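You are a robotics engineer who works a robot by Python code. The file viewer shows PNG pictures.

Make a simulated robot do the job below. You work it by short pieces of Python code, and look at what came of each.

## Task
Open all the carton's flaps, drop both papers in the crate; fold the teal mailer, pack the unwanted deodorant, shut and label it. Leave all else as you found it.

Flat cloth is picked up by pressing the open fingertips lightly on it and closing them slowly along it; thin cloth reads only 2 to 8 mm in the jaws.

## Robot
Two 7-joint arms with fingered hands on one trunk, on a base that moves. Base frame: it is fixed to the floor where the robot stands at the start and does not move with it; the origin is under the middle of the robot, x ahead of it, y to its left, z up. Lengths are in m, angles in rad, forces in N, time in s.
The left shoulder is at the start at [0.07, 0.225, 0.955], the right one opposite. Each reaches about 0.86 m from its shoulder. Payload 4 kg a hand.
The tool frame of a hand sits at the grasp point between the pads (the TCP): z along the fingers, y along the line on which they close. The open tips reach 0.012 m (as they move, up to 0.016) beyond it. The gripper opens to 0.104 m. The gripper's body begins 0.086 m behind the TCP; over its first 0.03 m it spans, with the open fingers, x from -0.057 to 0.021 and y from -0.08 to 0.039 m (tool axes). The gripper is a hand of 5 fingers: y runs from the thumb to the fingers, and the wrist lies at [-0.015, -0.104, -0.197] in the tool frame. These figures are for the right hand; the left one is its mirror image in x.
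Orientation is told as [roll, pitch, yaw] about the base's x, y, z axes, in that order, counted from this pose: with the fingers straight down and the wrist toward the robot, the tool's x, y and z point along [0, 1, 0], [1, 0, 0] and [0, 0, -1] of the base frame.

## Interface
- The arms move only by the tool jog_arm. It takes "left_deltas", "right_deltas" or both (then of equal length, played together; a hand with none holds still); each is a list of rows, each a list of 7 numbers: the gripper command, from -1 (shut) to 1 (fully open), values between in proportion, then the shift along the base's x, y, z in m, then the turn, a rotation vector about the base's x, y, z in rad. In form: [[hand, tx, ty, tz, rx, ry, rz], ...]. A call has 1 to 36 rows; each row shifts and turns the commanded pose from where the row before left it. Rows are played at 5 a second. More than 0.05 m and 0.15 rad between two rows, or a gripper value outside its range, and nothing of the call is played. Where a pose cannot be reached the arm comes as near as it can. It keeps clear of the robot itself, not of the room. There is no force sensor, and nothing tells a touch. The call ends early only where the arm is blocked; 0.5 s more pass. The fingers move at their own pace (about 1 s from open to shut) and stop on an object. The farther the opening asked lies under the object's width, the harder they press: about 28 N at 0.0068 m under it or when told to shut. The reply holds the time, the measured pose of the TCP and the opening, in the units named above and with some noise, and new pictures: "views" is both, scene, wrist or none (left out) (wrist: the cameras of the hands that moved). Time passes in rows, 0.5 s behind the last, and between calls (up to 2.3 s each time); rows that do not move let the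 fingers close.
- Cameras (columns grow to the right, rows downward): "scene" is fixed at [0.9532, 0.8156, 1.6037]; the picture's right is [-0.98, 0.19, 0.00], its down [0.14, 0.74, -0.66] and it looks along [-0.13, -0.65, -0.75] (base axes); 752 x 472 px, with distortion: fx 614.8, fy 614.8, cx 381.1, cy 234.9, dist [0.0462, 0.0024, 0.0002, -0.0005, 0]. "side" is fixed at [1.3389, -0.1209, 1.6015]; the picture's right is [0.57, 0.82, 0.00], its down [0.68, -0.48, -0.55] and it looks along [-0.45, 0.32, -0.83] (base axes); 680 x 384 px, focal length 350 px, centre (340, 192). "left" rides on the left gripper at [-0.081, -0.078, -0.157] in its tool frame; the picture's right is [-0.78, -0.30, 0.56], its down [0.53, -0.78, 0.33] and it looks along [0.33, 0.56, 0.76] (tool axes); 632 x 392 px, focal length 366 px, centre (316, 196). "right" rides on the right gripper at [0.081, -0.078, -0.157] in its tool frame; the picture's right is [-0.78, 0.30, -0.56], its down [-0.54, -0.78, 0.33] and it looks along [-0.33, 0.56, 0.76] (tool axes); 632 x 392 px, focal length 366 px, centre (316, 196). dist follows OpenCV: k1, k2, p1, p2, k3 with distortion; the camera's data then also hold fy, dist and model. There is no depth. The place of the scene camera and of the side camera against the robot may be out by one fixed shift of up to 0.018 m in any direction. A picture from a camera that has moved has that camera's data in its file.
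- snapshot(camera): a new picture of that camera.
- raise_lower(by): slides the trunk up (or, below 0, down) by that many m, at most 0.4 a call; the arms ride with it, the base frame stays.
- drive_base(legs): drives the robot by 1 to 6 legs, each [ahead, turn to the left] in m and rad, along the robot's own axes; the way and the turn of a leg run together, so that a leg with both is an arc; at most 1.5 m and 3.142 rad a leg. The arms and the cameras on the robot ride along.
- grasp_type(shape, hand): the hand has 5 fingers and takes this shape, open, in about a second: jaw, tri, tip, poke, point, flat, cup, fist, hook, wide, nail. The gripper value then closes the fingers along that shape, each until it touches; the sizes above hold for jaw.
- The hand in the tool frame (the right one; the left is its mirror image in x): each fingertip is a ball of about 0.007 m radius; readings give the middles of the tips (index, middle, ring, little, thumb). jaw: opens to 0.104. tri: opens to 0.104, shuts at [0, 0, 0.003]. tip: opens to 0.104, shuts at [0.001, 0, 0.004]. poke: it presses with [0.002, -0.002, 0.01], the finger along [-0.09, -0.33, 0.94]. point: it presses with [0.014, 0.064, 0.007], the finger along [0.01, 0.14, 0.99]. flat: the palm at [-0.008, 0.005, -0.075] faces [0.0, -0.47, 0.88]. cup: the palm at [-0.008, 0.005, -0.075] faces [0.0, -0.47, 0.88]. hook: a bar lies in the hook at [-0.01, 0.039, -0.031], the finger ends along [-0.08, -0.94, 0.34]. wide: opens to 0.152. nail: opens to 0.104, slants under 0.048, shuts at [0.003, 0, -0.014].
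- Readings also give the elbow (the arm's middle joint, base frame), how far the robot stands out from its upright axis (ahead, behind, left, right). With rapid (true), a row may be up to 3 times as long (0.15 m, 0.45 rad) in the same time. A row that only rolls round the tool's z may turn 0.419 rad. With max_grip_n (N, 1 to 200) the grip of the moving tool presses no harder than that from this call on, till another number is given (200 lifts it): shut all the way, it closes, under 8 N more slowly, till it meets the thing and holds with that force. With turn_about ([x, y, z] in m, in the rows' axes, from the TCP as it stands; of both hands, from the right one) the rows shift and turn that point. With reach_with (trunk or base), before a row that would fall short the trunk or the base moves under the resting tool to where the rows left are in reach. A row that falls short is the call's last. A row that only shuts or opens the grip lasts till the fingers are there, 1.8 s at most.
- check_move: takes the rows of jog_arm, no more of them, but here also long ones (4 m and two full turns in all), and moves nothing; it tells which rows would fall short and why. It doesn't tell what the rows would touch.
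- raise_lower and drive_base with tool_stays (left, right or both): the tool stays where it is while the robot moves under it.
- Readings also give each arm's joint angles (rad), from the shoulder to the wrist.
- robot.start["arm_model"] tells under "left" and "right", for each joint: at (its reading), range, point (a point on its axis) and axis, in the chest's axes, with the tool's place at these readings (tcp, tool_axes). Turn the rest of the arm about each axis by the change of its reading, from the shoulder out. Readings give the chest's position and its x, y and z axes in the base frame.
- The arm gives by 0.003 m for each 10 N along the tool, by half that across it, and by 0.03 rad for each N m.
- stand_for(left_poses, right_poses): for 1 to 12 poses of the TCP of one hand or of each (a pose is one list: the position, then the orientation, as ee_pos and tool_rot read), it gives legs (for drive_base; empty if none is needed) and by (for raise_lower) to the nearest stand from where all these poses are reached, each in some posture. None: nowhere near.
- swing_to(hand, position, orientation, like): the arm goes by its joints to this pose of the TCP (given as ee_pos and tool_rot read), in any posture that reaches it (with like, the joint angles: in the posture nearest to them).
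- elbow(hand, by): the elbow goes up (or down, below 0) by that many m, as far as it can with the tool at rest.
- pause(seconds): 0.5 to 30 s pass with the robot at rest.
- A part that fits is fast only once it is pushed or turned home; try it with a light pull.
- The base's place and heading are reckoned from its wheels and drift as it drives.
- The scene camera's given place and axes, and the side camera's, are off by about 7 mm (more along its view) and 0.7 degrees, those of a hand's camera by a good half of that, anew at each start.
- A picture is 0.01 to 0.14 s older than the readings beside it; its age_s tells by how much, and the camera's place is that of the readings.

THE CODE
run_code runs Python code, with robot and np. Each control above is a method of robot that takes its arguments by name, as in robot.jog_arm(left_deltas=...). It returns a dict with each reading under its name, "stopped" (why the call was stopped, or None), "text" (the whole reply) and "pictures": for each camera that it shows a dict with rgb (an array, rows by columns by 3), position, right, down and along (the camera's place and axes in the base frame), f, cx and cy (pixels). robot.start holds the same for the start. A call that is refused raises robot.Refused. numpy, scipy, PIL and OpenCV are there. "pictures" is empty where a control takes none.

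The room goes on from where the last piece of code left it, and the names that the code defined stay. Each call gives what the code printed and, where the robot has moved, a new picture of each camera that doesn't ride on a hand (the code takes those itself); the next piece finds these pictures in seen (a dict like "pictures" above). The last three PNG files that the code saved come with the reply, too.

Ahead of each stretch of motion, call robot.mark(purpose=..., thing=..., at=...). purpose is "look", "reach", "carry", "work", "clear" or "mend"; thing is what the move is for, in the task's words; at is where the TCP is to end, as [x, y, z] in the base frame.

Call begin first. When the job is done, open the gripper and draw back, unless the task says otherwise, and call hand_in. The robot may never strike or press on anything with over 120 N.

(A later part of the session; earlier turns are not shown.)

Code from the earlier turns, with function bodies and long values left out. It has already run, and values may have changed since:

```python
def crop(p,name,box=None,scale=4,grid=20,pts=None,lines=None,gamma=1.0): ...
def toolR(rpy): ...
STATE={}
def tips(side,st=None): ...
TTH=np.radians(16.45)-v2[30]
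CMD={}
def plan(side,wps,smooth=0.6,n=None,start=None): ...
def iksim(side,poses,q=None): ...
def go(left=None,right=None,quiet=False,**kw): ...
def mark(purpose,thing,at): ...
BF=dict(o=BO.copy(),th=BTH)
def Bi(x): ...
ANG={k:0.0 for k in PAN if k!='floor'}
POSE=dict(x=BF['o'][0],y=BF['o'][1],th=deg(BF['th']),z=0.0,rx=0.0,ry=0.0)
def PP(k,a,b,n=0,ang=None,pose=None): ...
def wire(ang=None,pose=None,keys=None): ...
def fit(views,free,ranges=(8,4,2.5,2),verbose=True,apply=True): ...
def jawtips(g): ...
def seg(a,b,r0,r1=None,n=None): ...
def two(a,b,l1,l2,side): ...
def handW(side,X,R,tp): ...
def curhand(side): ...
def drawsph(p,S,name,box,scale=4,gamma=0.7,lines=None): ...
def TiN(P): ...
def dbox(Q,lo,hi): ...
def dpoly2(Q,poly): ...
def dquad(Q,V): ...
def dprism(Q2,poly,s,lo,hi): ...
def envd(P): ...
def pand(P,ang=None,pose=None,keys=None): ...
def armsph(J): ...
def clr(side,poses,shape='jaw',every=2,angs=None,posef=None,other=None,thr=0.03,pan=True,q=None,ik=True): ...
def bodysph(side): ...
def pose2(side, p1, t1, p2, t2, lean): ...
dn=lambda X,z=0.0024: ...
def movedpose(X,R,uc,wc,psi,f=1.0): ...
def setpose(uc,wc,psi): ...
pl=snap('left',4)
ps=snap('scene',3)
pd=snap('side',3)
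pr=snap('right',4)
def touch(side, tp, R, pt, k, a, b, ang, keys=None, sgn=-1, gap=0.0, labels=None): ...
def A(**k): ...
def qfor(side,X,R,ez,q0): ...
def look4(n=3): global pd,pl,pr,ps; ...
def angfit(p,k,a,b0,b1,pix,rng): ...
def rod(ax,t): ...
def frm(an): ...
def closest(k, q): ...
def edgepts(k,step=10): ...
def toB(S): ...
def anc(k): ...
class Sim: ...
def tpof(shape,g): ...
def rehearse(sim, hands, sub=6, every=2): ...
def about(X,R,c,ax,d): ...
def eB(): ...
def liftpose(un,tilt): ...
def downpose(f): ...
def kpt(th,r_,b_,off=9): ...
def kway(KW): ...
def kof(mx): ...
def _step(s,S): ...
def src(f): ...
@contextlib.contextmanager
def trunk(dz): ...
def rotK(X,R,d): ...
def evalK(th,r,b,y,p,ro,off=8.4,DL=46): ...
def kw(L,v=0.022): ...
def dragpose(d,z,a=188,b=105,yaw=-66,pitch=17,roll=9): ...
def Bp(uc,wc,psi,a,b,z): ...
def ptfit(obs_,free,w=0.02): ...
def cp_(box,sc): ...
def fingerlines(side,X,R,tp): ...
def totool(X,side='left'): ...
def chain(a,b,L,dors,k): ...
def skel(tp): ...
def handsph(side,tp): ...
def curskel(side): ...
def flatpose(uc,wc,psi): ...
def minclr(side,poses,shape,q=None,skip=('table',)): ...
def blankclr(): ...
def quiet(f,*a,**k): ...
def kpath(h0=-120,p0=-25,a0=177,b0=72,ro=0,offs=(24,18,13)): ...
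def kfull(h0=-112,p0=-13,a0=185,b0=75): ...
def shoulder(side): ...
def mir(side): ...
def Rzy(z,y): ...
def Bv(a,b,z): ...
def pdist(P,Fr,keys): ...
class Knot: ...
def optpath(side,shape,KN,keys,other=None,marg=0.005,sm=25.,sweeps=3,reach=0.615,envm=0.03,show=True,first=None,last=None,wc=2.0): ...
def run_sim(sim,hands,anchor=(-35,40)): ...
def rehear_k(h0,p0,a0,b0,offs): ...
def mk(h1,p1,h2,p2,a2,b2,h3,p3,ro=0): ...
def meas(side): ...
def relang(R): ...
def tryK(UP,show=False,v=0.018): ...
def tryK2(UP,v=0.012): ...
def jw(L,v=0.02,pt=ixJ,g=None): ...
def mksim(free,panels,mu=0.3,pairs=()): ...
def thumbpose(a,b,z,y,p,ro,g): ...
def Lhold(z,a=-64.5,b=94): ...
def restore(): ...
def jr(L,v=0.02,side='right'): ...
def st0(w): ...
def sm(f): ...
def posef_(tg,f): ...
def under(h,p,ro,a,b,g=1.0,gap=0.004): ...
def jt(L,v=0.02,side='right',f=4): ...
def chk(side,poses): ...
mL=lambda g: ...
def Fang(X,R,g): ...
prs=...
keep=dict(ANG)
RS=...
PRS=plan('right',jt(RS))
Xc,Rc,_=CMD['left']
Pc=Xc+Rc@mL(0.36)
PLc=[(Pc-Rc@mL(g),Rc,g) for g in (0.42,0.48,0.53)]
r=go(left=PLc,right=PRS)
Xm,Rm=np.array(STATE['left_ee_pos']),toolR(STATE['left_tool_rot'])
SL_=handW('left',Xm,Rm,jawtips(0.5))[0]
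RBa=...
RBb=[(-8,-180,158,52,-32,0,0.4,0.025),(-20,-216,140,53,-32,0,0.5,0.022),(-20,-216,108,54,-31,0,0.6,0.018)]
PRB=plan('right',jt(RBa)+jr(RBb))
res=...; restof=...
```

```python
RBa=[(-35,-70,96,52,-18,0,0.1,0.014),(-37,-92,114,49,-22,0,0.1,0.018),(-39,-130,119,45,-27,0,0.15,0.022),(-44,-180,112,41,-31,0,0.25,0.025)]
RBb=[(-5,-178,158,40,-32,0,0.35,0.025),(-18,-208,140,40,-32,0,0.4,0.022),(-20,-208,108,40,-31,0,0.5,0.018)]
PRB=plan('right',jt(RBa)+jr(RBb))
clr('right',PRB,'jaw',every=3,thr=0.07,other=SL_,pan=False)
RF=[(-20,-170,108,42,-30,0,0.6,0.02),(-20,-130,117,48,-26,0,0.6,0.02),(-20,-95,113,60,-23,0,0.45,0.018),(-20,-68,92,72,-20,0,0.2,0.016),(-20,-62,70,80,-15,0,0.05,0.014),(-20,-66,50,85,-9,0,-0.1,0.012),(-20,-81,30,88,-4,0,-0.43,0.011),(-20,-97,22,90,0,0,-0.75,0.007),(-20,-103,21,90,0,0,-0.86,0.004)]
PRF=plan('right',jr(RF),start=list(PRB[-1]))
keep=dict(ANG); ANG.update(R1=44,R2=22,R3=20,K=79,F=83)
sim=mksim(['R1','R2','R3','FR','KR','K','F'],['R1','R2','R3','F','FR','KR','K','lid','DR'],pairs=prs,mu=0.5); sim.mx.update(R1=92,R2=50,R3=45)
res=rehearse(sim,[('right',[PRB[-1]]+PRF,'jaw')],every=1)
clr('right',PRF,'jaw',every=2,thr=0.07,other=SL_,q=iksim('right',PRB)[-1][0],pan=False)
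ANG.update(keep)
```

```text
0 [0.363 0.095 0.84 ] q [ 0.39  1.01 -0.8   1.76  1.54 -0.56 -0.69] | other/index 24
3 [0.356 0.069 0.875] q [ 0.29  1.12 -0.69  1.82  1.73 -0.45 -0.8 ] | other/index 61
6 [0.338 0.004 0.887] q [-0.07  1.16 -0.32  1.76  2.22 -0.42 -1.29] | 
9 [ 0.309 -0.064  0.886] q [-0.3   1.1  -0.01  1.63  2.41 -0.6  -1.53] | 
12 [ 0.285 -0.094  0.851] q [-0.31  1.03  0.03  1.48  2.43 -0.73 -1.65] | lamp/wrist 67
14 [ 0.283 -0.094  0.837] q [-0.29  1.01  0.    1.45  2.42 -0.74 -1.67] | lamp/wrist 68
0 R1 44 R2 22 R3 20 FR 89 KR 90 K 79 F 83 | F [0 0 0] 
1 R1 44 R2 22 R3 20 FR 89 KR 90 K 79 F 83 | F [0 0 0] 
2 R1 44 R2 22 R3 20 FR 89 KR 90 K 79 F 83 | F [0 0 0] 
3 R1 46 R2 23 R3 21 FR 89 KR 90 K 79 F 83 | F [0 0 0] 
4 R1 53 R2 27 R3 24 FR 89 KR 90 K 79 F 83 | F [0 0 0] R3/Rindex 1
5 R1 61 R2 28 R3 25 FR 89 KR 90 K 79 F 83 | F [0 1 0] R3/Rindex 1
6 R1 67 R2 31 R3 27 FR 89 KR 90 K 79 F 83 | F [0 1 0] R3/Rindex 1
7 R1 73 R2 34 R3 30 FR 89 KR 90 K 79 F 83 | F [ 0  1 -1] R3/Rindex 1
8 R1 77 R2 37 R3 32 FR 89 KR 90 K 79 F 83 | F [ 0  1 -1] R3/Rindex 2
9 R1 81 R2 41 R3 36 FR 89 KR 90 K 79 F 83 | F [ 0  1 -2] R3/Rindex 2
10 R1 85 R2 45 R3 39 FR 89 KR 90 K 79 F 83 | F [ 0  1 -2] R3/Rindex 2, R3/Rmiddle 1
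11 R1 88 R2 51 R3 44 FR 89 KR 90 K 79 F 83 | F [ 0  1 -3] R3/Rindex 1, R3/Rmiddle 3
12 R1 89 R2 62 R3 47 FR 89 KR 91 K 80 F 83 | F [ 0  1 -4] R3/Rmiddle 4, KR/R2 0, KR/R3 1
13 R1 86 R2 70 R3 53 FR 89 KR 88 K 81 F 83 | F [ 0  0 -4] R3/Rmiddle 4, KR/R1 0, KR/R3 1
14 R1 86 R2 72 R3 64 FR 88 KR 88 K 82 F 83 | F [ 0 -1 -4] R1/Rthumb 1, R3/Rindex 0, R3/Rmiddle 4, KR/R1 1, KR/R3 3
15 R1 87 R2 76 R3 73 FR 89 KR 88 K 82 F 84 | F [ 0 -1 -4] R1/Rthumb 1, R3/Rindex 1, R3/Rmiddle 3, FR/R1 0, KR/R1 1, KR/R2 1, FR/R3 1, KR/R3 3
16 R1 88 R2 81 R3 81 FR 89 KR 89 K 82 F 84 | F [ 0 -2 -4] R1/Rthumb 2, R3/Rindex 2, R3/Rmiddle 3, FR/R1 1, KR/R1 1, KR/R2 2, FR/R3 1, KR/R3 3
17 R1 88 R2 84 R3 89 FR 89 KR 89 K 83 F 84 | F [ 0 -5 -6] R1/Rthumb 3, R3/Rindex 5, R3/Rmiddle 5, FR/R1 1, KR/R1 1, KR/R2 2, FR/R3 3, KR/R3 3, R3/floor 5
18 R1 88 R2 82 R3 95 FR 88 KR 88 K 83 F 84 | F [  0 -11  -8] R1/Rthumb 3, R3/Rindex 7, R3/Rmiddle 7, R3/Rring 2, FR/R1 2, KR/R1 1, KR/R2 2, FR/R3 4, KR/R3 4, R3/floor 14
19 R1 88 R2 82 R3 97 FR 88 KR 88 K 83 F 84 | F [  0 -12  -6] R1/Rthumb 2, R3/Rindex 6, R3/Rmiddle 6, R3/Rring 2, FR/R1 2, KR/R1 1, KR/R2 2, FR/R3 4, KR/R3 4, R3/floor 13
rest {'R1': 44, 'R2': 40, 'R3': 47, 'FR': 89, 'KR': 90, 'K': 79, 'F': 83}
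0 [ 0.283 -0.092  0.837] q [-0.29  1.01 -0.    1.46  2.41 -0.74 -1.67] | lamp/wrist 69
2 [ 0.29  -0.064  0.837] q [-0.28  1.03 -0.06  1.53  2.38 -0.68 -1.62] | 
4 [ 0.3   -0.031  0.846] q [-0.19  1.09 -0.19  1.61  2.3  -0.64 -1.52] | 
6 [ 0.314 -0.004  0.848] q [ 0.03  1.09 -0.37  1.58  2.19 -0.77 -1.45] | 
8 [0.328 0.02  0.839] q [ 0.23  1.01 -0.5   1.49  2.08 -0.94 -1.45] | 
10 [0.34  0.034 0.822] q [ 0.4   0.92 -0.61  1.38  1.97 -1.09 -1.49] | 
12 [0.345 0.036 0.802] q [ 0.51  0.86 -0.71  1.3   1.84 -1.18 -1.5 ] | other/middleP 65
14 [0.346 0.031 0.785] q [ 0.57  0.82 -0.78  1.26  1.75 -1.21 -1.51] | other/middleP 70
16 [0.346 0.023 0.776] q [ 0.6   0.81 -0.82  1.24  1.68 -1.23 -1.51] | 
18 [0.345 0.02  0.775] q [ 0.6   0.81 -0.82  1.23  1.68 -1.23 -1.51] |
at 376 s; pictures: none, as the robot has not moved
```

```python
mark('reach','teal mailer',PRB[-1][0])
r=go(right=PRB)
look4(); ANG.update(R1=44,R2=22,R3=20)
fit([ps,pd,pr],['R1','R2','R3'],ranges=(12,8,4,2.5)); fit([ps,pd],['x','y','th','F','K','lid'],ranges=(4,2.5,2))
print('psi',POSE['th']-np.degrees(TTH)); print([np.round(Bi(t)) for t in tips('left')]); print([np.round(Bi(t)) for t in tips('right')])
crop(ps,'a.png',(200,40,400,260),5,40,lines=wire(),gamma=0.7); crop(pr,'b.png',None,2,40,lines=wire(),gamma=0.7); crop(pd,'c.png',(140,140,420,384),4,40,lines=wire(),gamma=0.7)
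```

```text
right at T [ 0.28   -0.095   0.8348] err mm [-2.7 -1.4 -2.3] rot err [ 0.003 -0.    -0.009] gap 0.077 elbow [-0.147 -0.081  1.061] q [-0.305, 0.983, 0.038, 1.454, 2.384, -0.756, -1.656]
t 379.4 chest z 1.2413
n {'floor': 46, 'F': 53, 'K': 90, 'FL': 33, 'FR': 16, 'KL': 10, 'KR': 2, 'L1': 26, 'R1': 60, 'L3': 76, 'R3': 73, 'lid': 79, 'DL': 6, 'DR': 74, 'tuck': 28, 'R2': 43} med res 0.32
{'R1': 43.9, 'R2': 32.5, 'R3': 19.7} centre T [0.3851 0.1269 0.    ]
n {'floor': 40, 'F': 45, 'K': 90, 'FL': 33, 'FR': 15, 'KL': 10, 'KR': 1, 'L1': 26, 'R1': 31, 'L3': 74, 'R3': 62, 'lid': 85, 'DL': 6, 'DR': 59, 'tuck': 37, 'R2': 26} med res 0.29
{'x': 0.923, 'y': -0.0673, 'th': 3.0, 'F': 83.4, 'K': 79.9, 'lid': 14.2} centre T [0.3847 0.1272 0.    ]
psi -13.69050647943813
[array([-30.,  38.,  12.]), array([-22.,  53.,  10.]), array([-13.,  66.,  13.]), array([-2., 80., 26.]), array([-108.,   81.,   43.])]
[array([ -21., -209.,  105.]), array([ -11., -223.,  105.]), array([  -1., -236.,  108.]), array([   4., -252.,  122.]), array([ -79., -265.,   59.])]
at 379 s; pictures: scene, side, a.png, b.png, c.png
```

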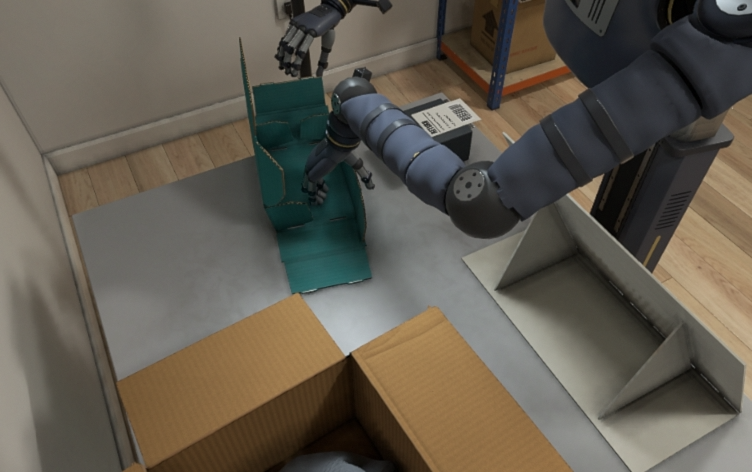

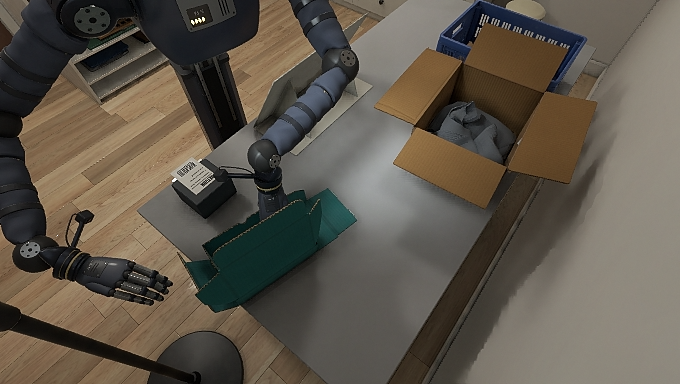

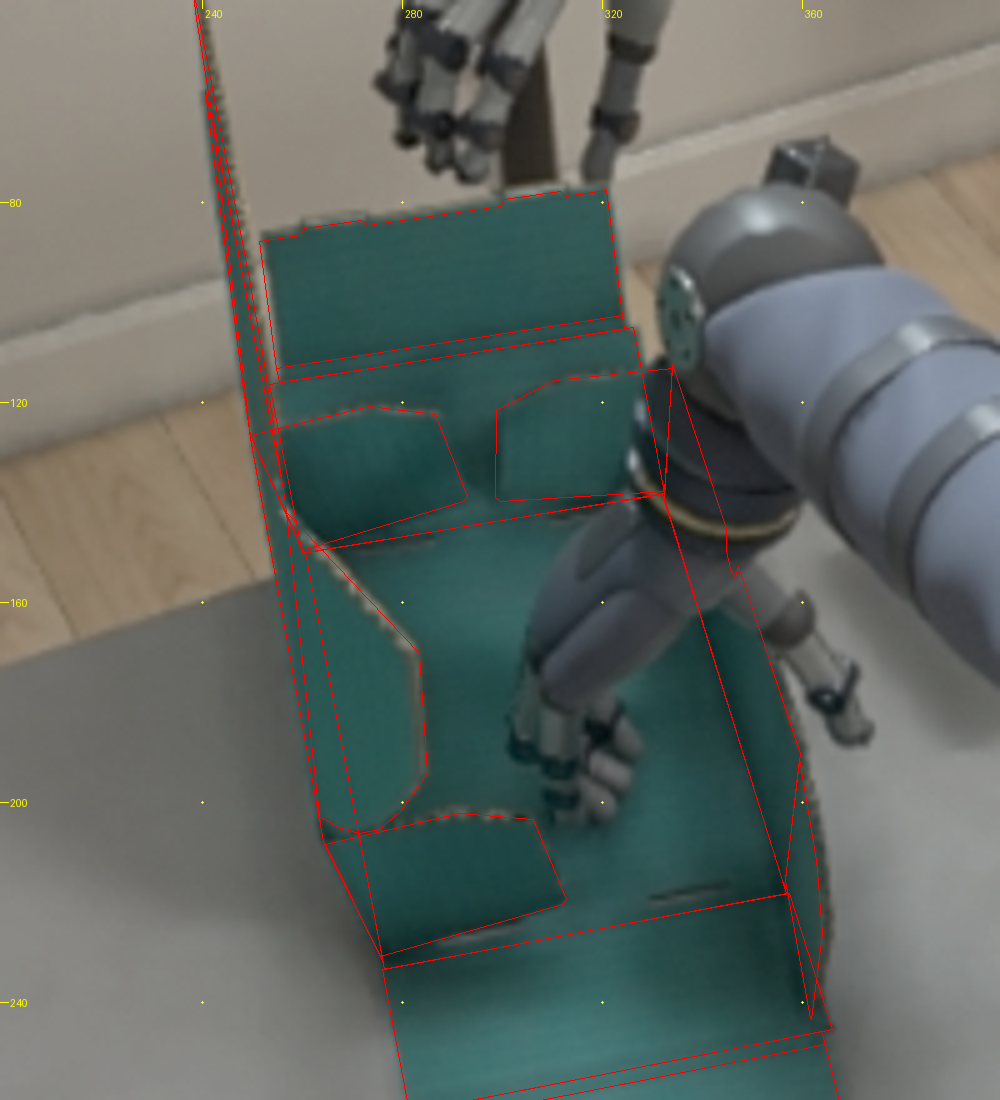

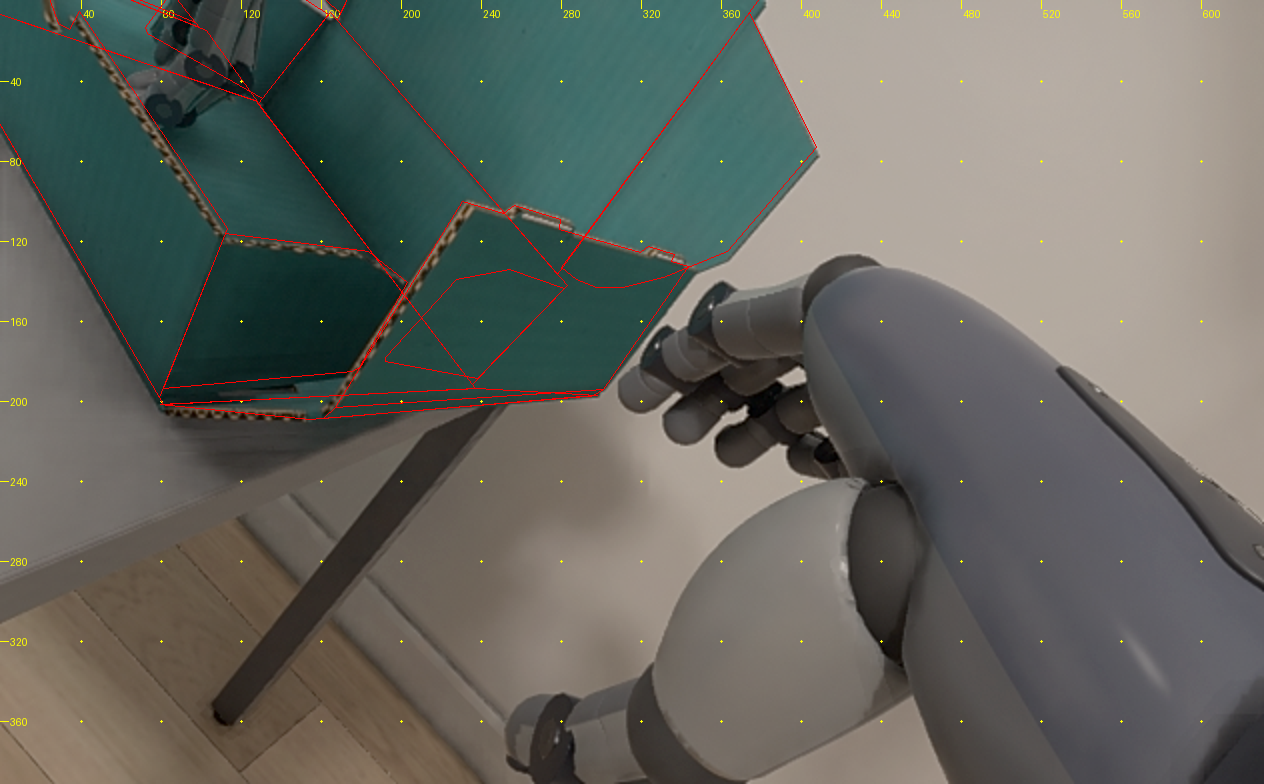

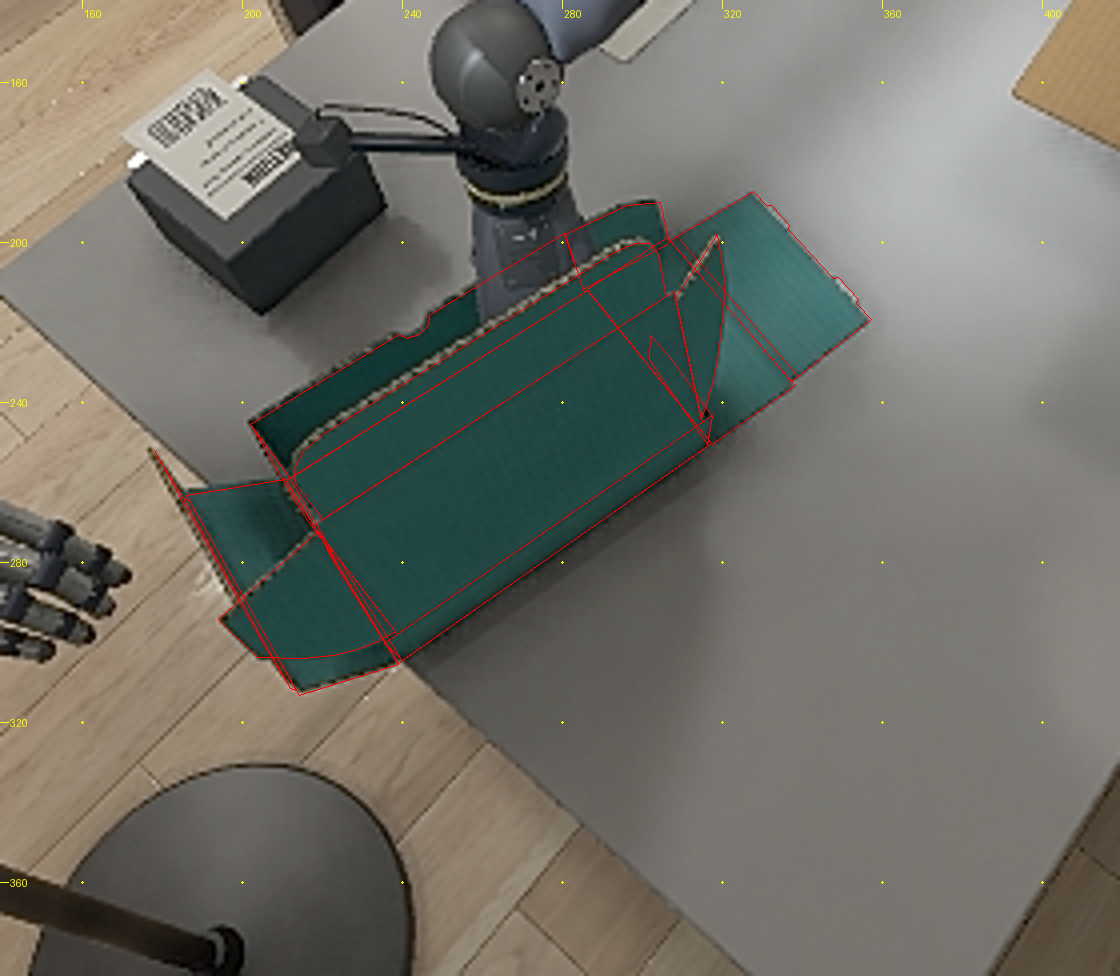

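```python
RF=[(-19,-168,108,42,-30,0,0.6,0.022),(-18,-130,117,48,-26,0,0.6,0.02),(-18,-95,113,60,-23,0,0.45,0.018),(-18,-68,92,72,-20,0,0.2,0.016),(-18,-62,70,80,-15,0,0.05,0.014),(-18,-66,50,85,-9,0,-0.1,0.012),(-18,-81,31,88,-4,0,-0.43,0.010),(-18,-96,23,90,0,0,-0.73,0.006)]
PRF=plan('right',jr(RF))
mark('work','teal mailer',PRF[-1][0])
r=go(right=PRF)
print([l for l in r['text'].split('\n') if not l.startswith(('left_','right_','chest','time'))])
look4(); ANG.update(R1=89,R2=84,R3=88)
fit([ps,pd],['x','y','th','F','K','lid'],ranges=(4,2.5,2))
print('psi',POSE['th']-np.degrees(TTH)); print([np.round(Bi(t)) for t in tips('left')]); print([np.round(Bi(t)) for t in tips('right')])
crop(ps,'a.png',(230,80,370,200),7,40,lines=wire(),gamma=0.6); crop(pr,'b.png',None,2,40,lines=wire(),gamma=0.6); crop(pl,'c.png',None,2,40,gamma=0.6)
```

```text
right at T [0.3485 0.0305 0.7961] err mm [-0.7  7.5 19.2] rot err [ 0.039 -0.012  0.   ] gap 0.0364 elbow [ 0.032 -0.074  1.052] q [0.579, 0.812, -0.745, 1.272, 1.679, -1.267, -1.494]
t 383.5 chest z 1.2417
["right joints allow a turn about the tool's z of: [5.061, -1.92]", 'trunk travel left (down, up): [-0.736, 0.204]', 'robot x, y, heading: [0.4076, 0.0799, 0.07]', 'stands out: [0.555, 0.27, 0.308, 0.529]']
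n {'floor': 43, 'F': 35, 'K': 94, 'FL': 33, 'FR': 1, 'KL': 10, 'KR': 5, 'L1': 27, 'R1': 27, 'R2': 13, 'L3': 74, 'lid': 68, 'DL': 5, 'DR': 82, 'tuck': 27} med res 0.28
{'x': 0.9233, 'y': -0.0666, 'th': 3.1, 'F': 83.4, 'K': 81.4, 'lid': 13.6} centre T [0.3852 0.1277 0.    ]
psi -13.604701233198748
[array([-34.,  39.,  13.]), array([-22.,  52.,  11.]), array([-16.,  67.,  15.]), array([-6., 81., 27.]), array([-111.,   82.,   44.])]
[array([-18., -79.,  44.]), array([ -2., -78.,  45.]), array([ 15., -81.,  47.]), array([ 30., -79.,  59.]), array([ -17., -122.,   44.])]
at 383 s; pictures: scene, side, a.png, b.png, c.png
```

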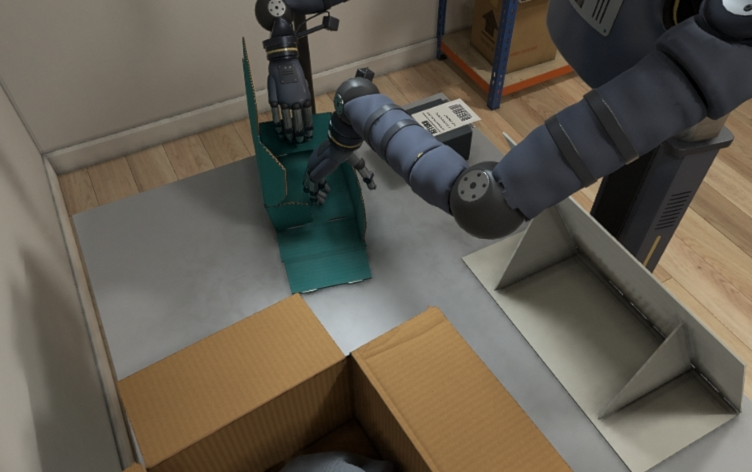

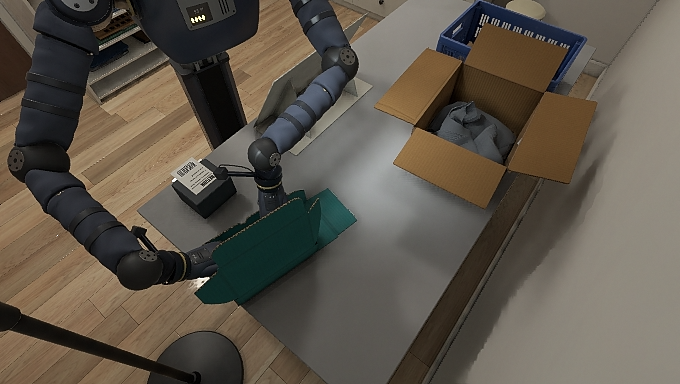

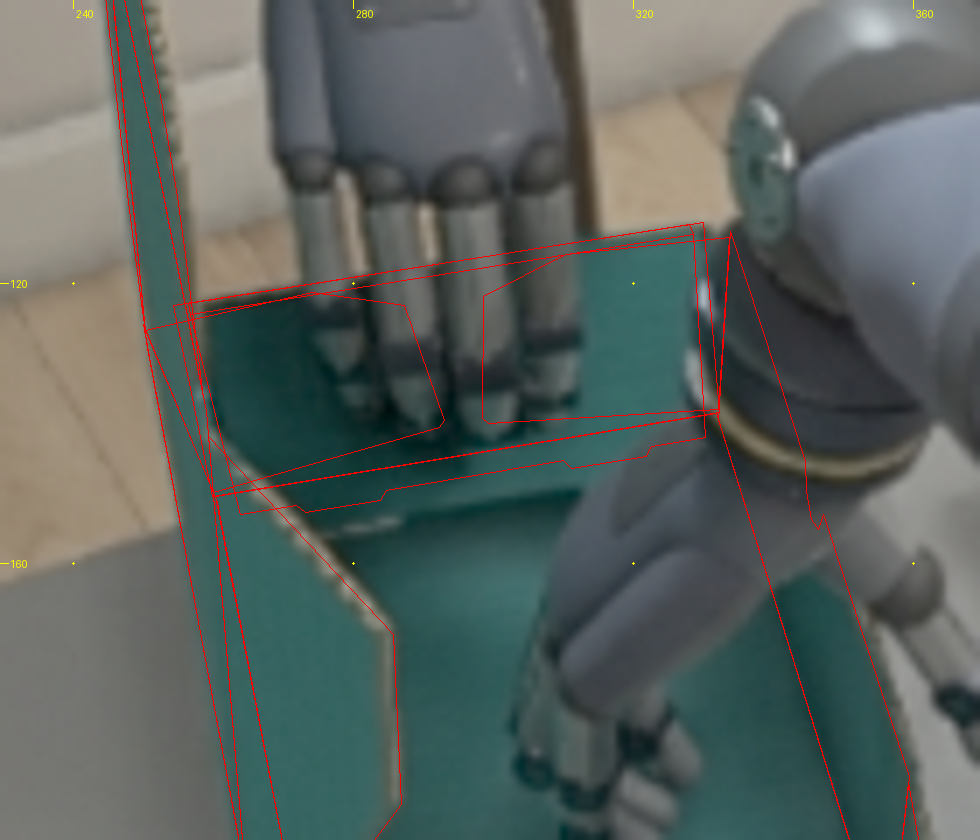

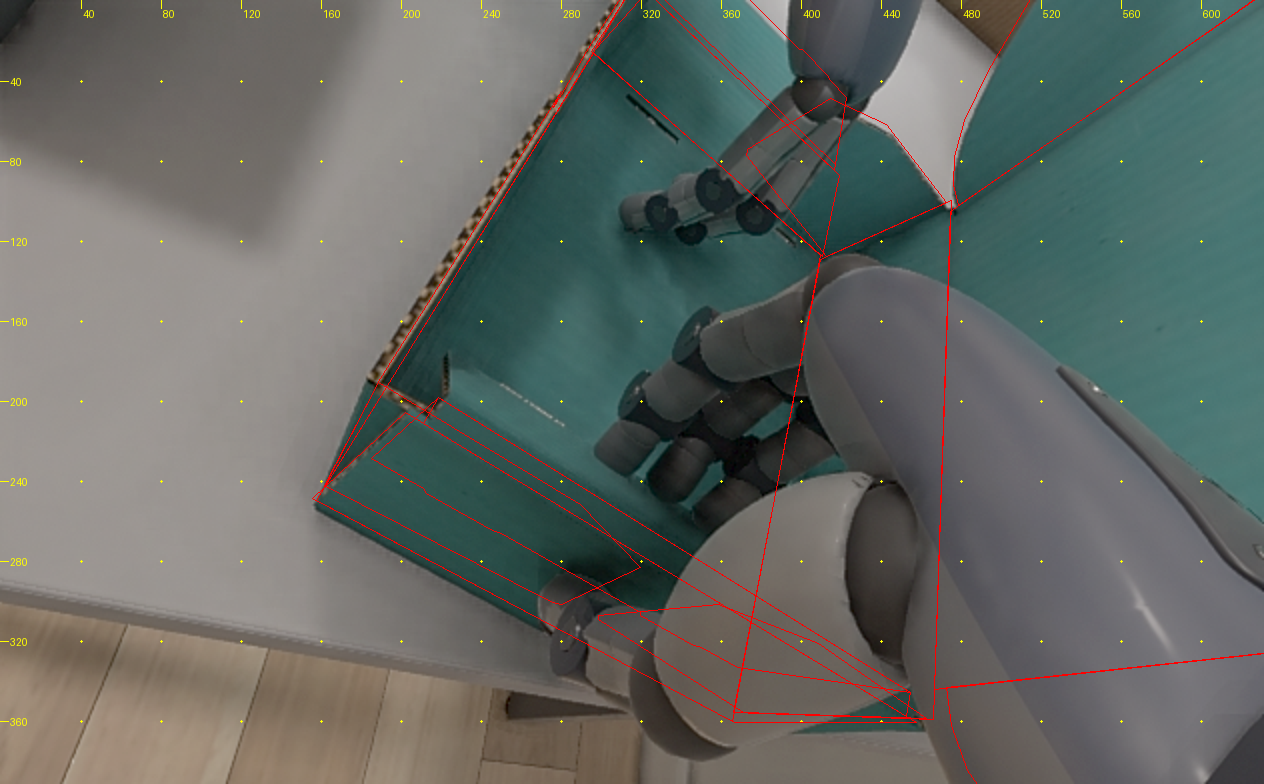

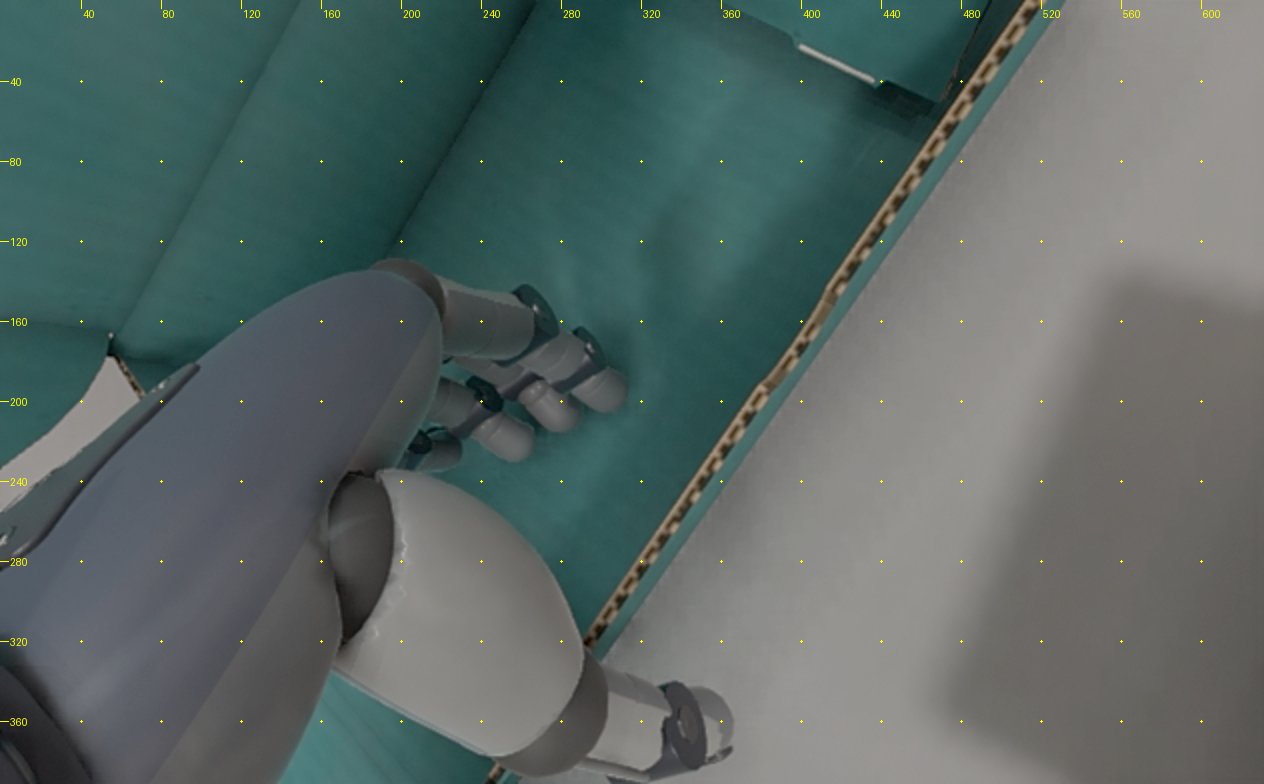

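```python
look4(5)
print(STATE['right_fingertips'])
crop(pr,'a.png',(130,140,330,300),6,20,gamma=0.55); crop(pl,'b.png',(300,0,540,100),6,20,gamma=0.5); crop(ps,'c.png',(240,100,345,175),11,20,gamma=0.5)
```

```text
[[0.0056, 0.0242, 0.0027], [-0.0111, 0.0247, 0.0021], [-0.0279, 0.0223, 0.0002], [-0.0427, 0.0244, -0.0116], [0.0039, -0.0186, 0.0017]]
at 383 s; pictures: a.png, b.png, c.png
```

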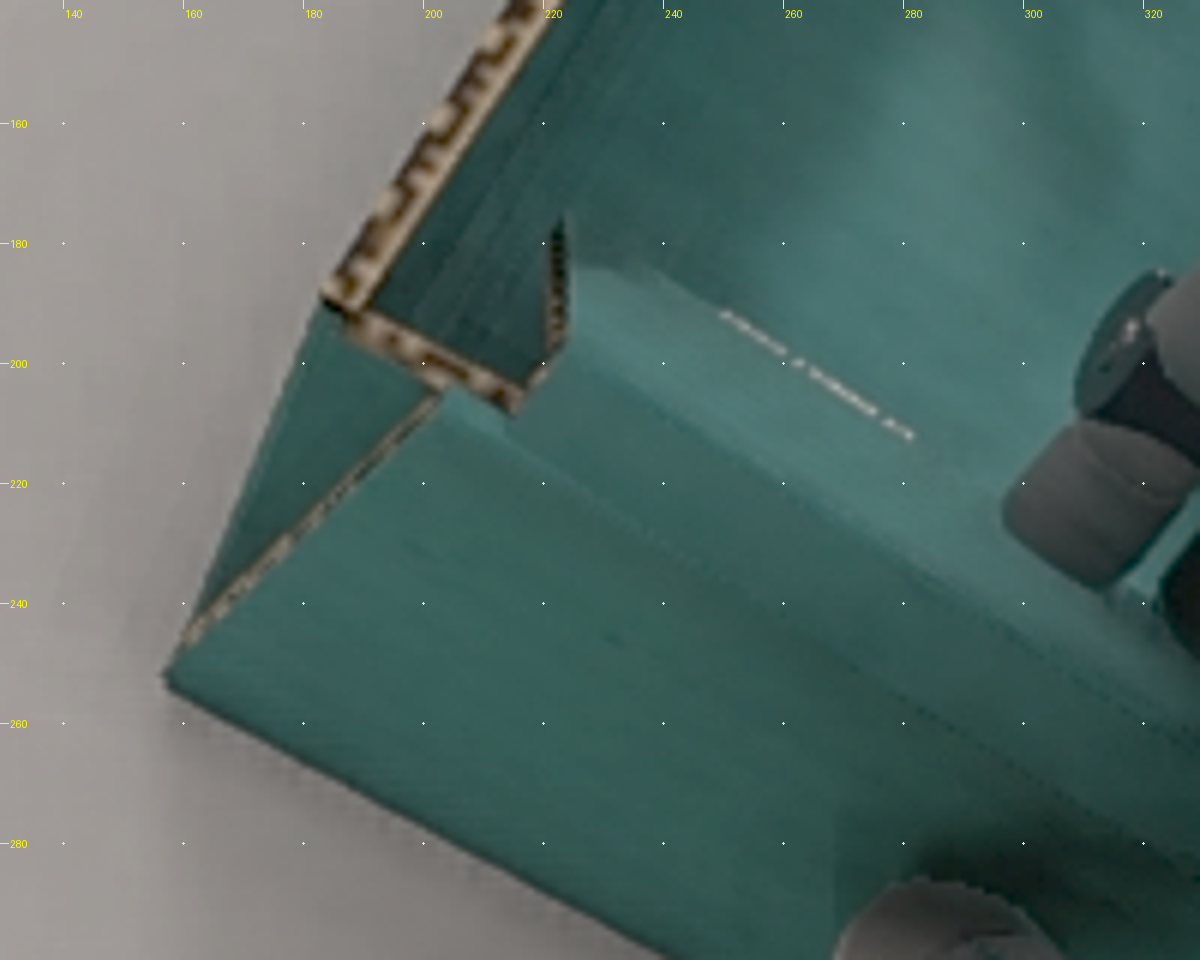

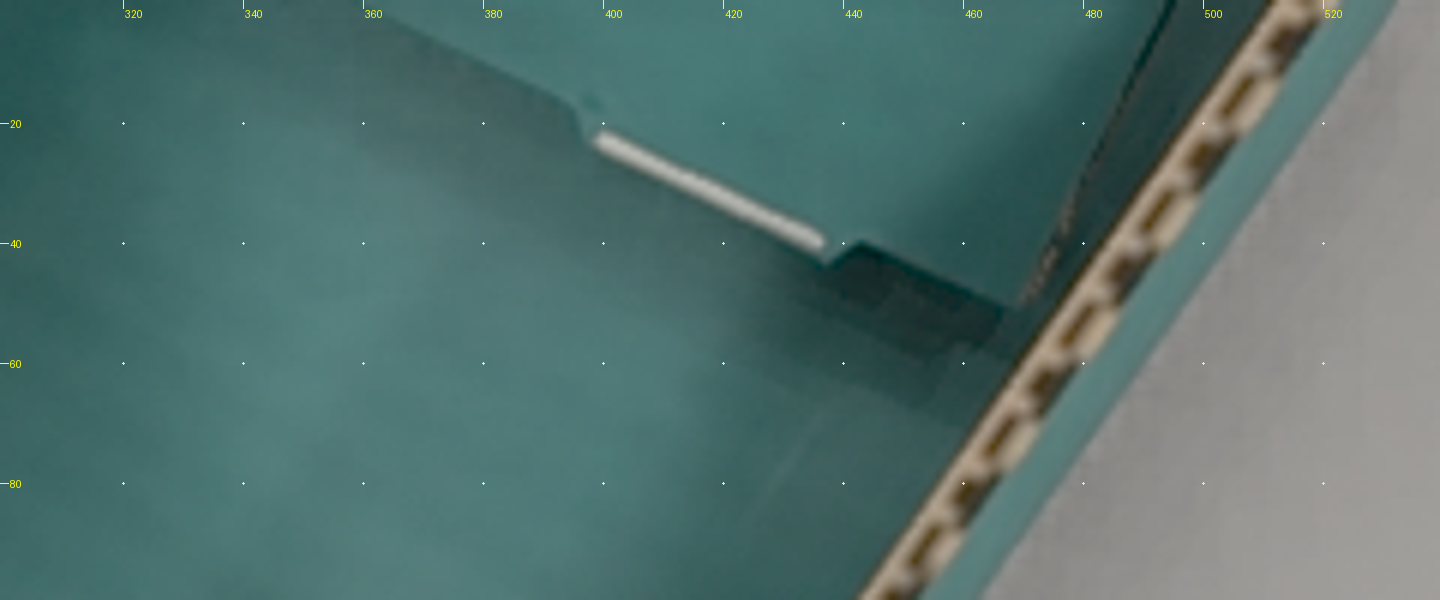

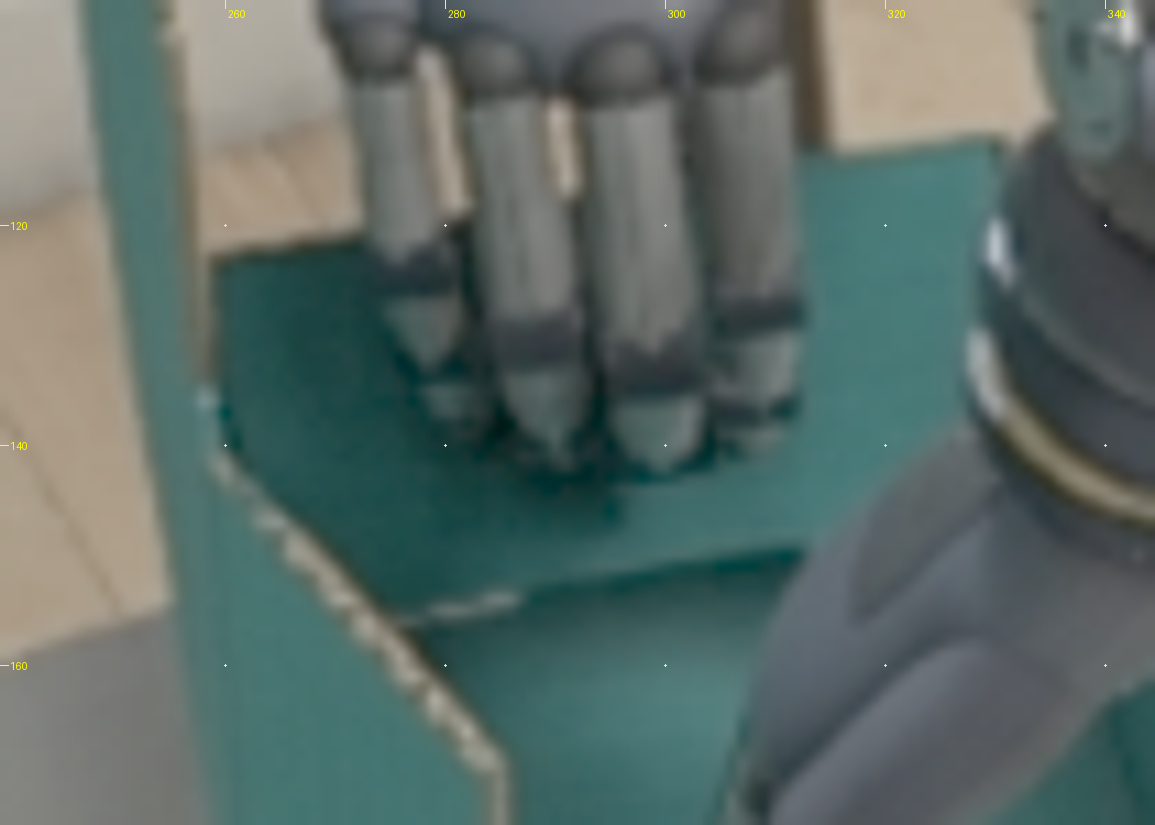

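```python
c1=cp_((130,140),6); c2=cp_((300,0),6); c3=cp_((240,100),11)
ANG.update(R1=93,R2=70,R3=72)
ptfit([(pr,'R1',-75,-185,c1(440,390)),(pr,'R3',-71,-191,c1(560,345)),(pr,'R3',-68,-257,c1(565,215)),(ps,'R3',71,-191,c3(215,264)),(ps,'R3',-71,-191,c3(1000,142)),(ps,'R3',39,-259,c3(475,606)),(pr,'R3',-39,-259,c1(815,372))],['R1','R2','R3'])
for k,a,b in [('R1',0,-185),('R2',0,-191),('R3',0,-257),('R3',0,-260),('KR',137,-160),('KR',124,-183),('KR',78,-181),('FR',-137,-160),('FR',-124,-183),('FR',-78,-181)]: print(k,a,b,np.round(Bi(PP(k,a,b,0,ANG,POSE)),1))
crop(pr,'a.png',(130,140,330,300),6,20,gamma=0.55,lines=wire()); crop(pl,'b.png',(300,0,540,100),6,20,gamma=0.5,lines=wire()); crop(ps,'c.png',(240,100,345,175),11,20,gamma=0.5,lines=wire())
```

```text
res [0.  0.3 1.6 0.2 1.6 1.4 2.7 0.5 2.1 0.8 3.1 0.6 0.6 0.2]
{'R1': 89.564, 'R2': 52.5689, 'R3': 88.5901}
R1 0 -185 [   0.  -116.5   70.2]
R2 0 -191 [   0.  -111.8   73.9]
R3 0 -257 [  0.  -70.   22.8]
R3 0 -260 [  0.  -68.1  20.5]
KR 137 -160 [  36.9 -113.    70.5]
KR 124 -183 [  12.2 -113.    61.1]
KR 78 -181 [   7.4 -113.    15.3]
FR -137 -160 [ -34.6 -113.8   69.2]
FR -124 -183 [ -10.2 -114.2   58.9]
FR -78 -181 [  -6.9 -114.2   13. ]
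at 383 s; pictures: a.png, b.png, c.png
```

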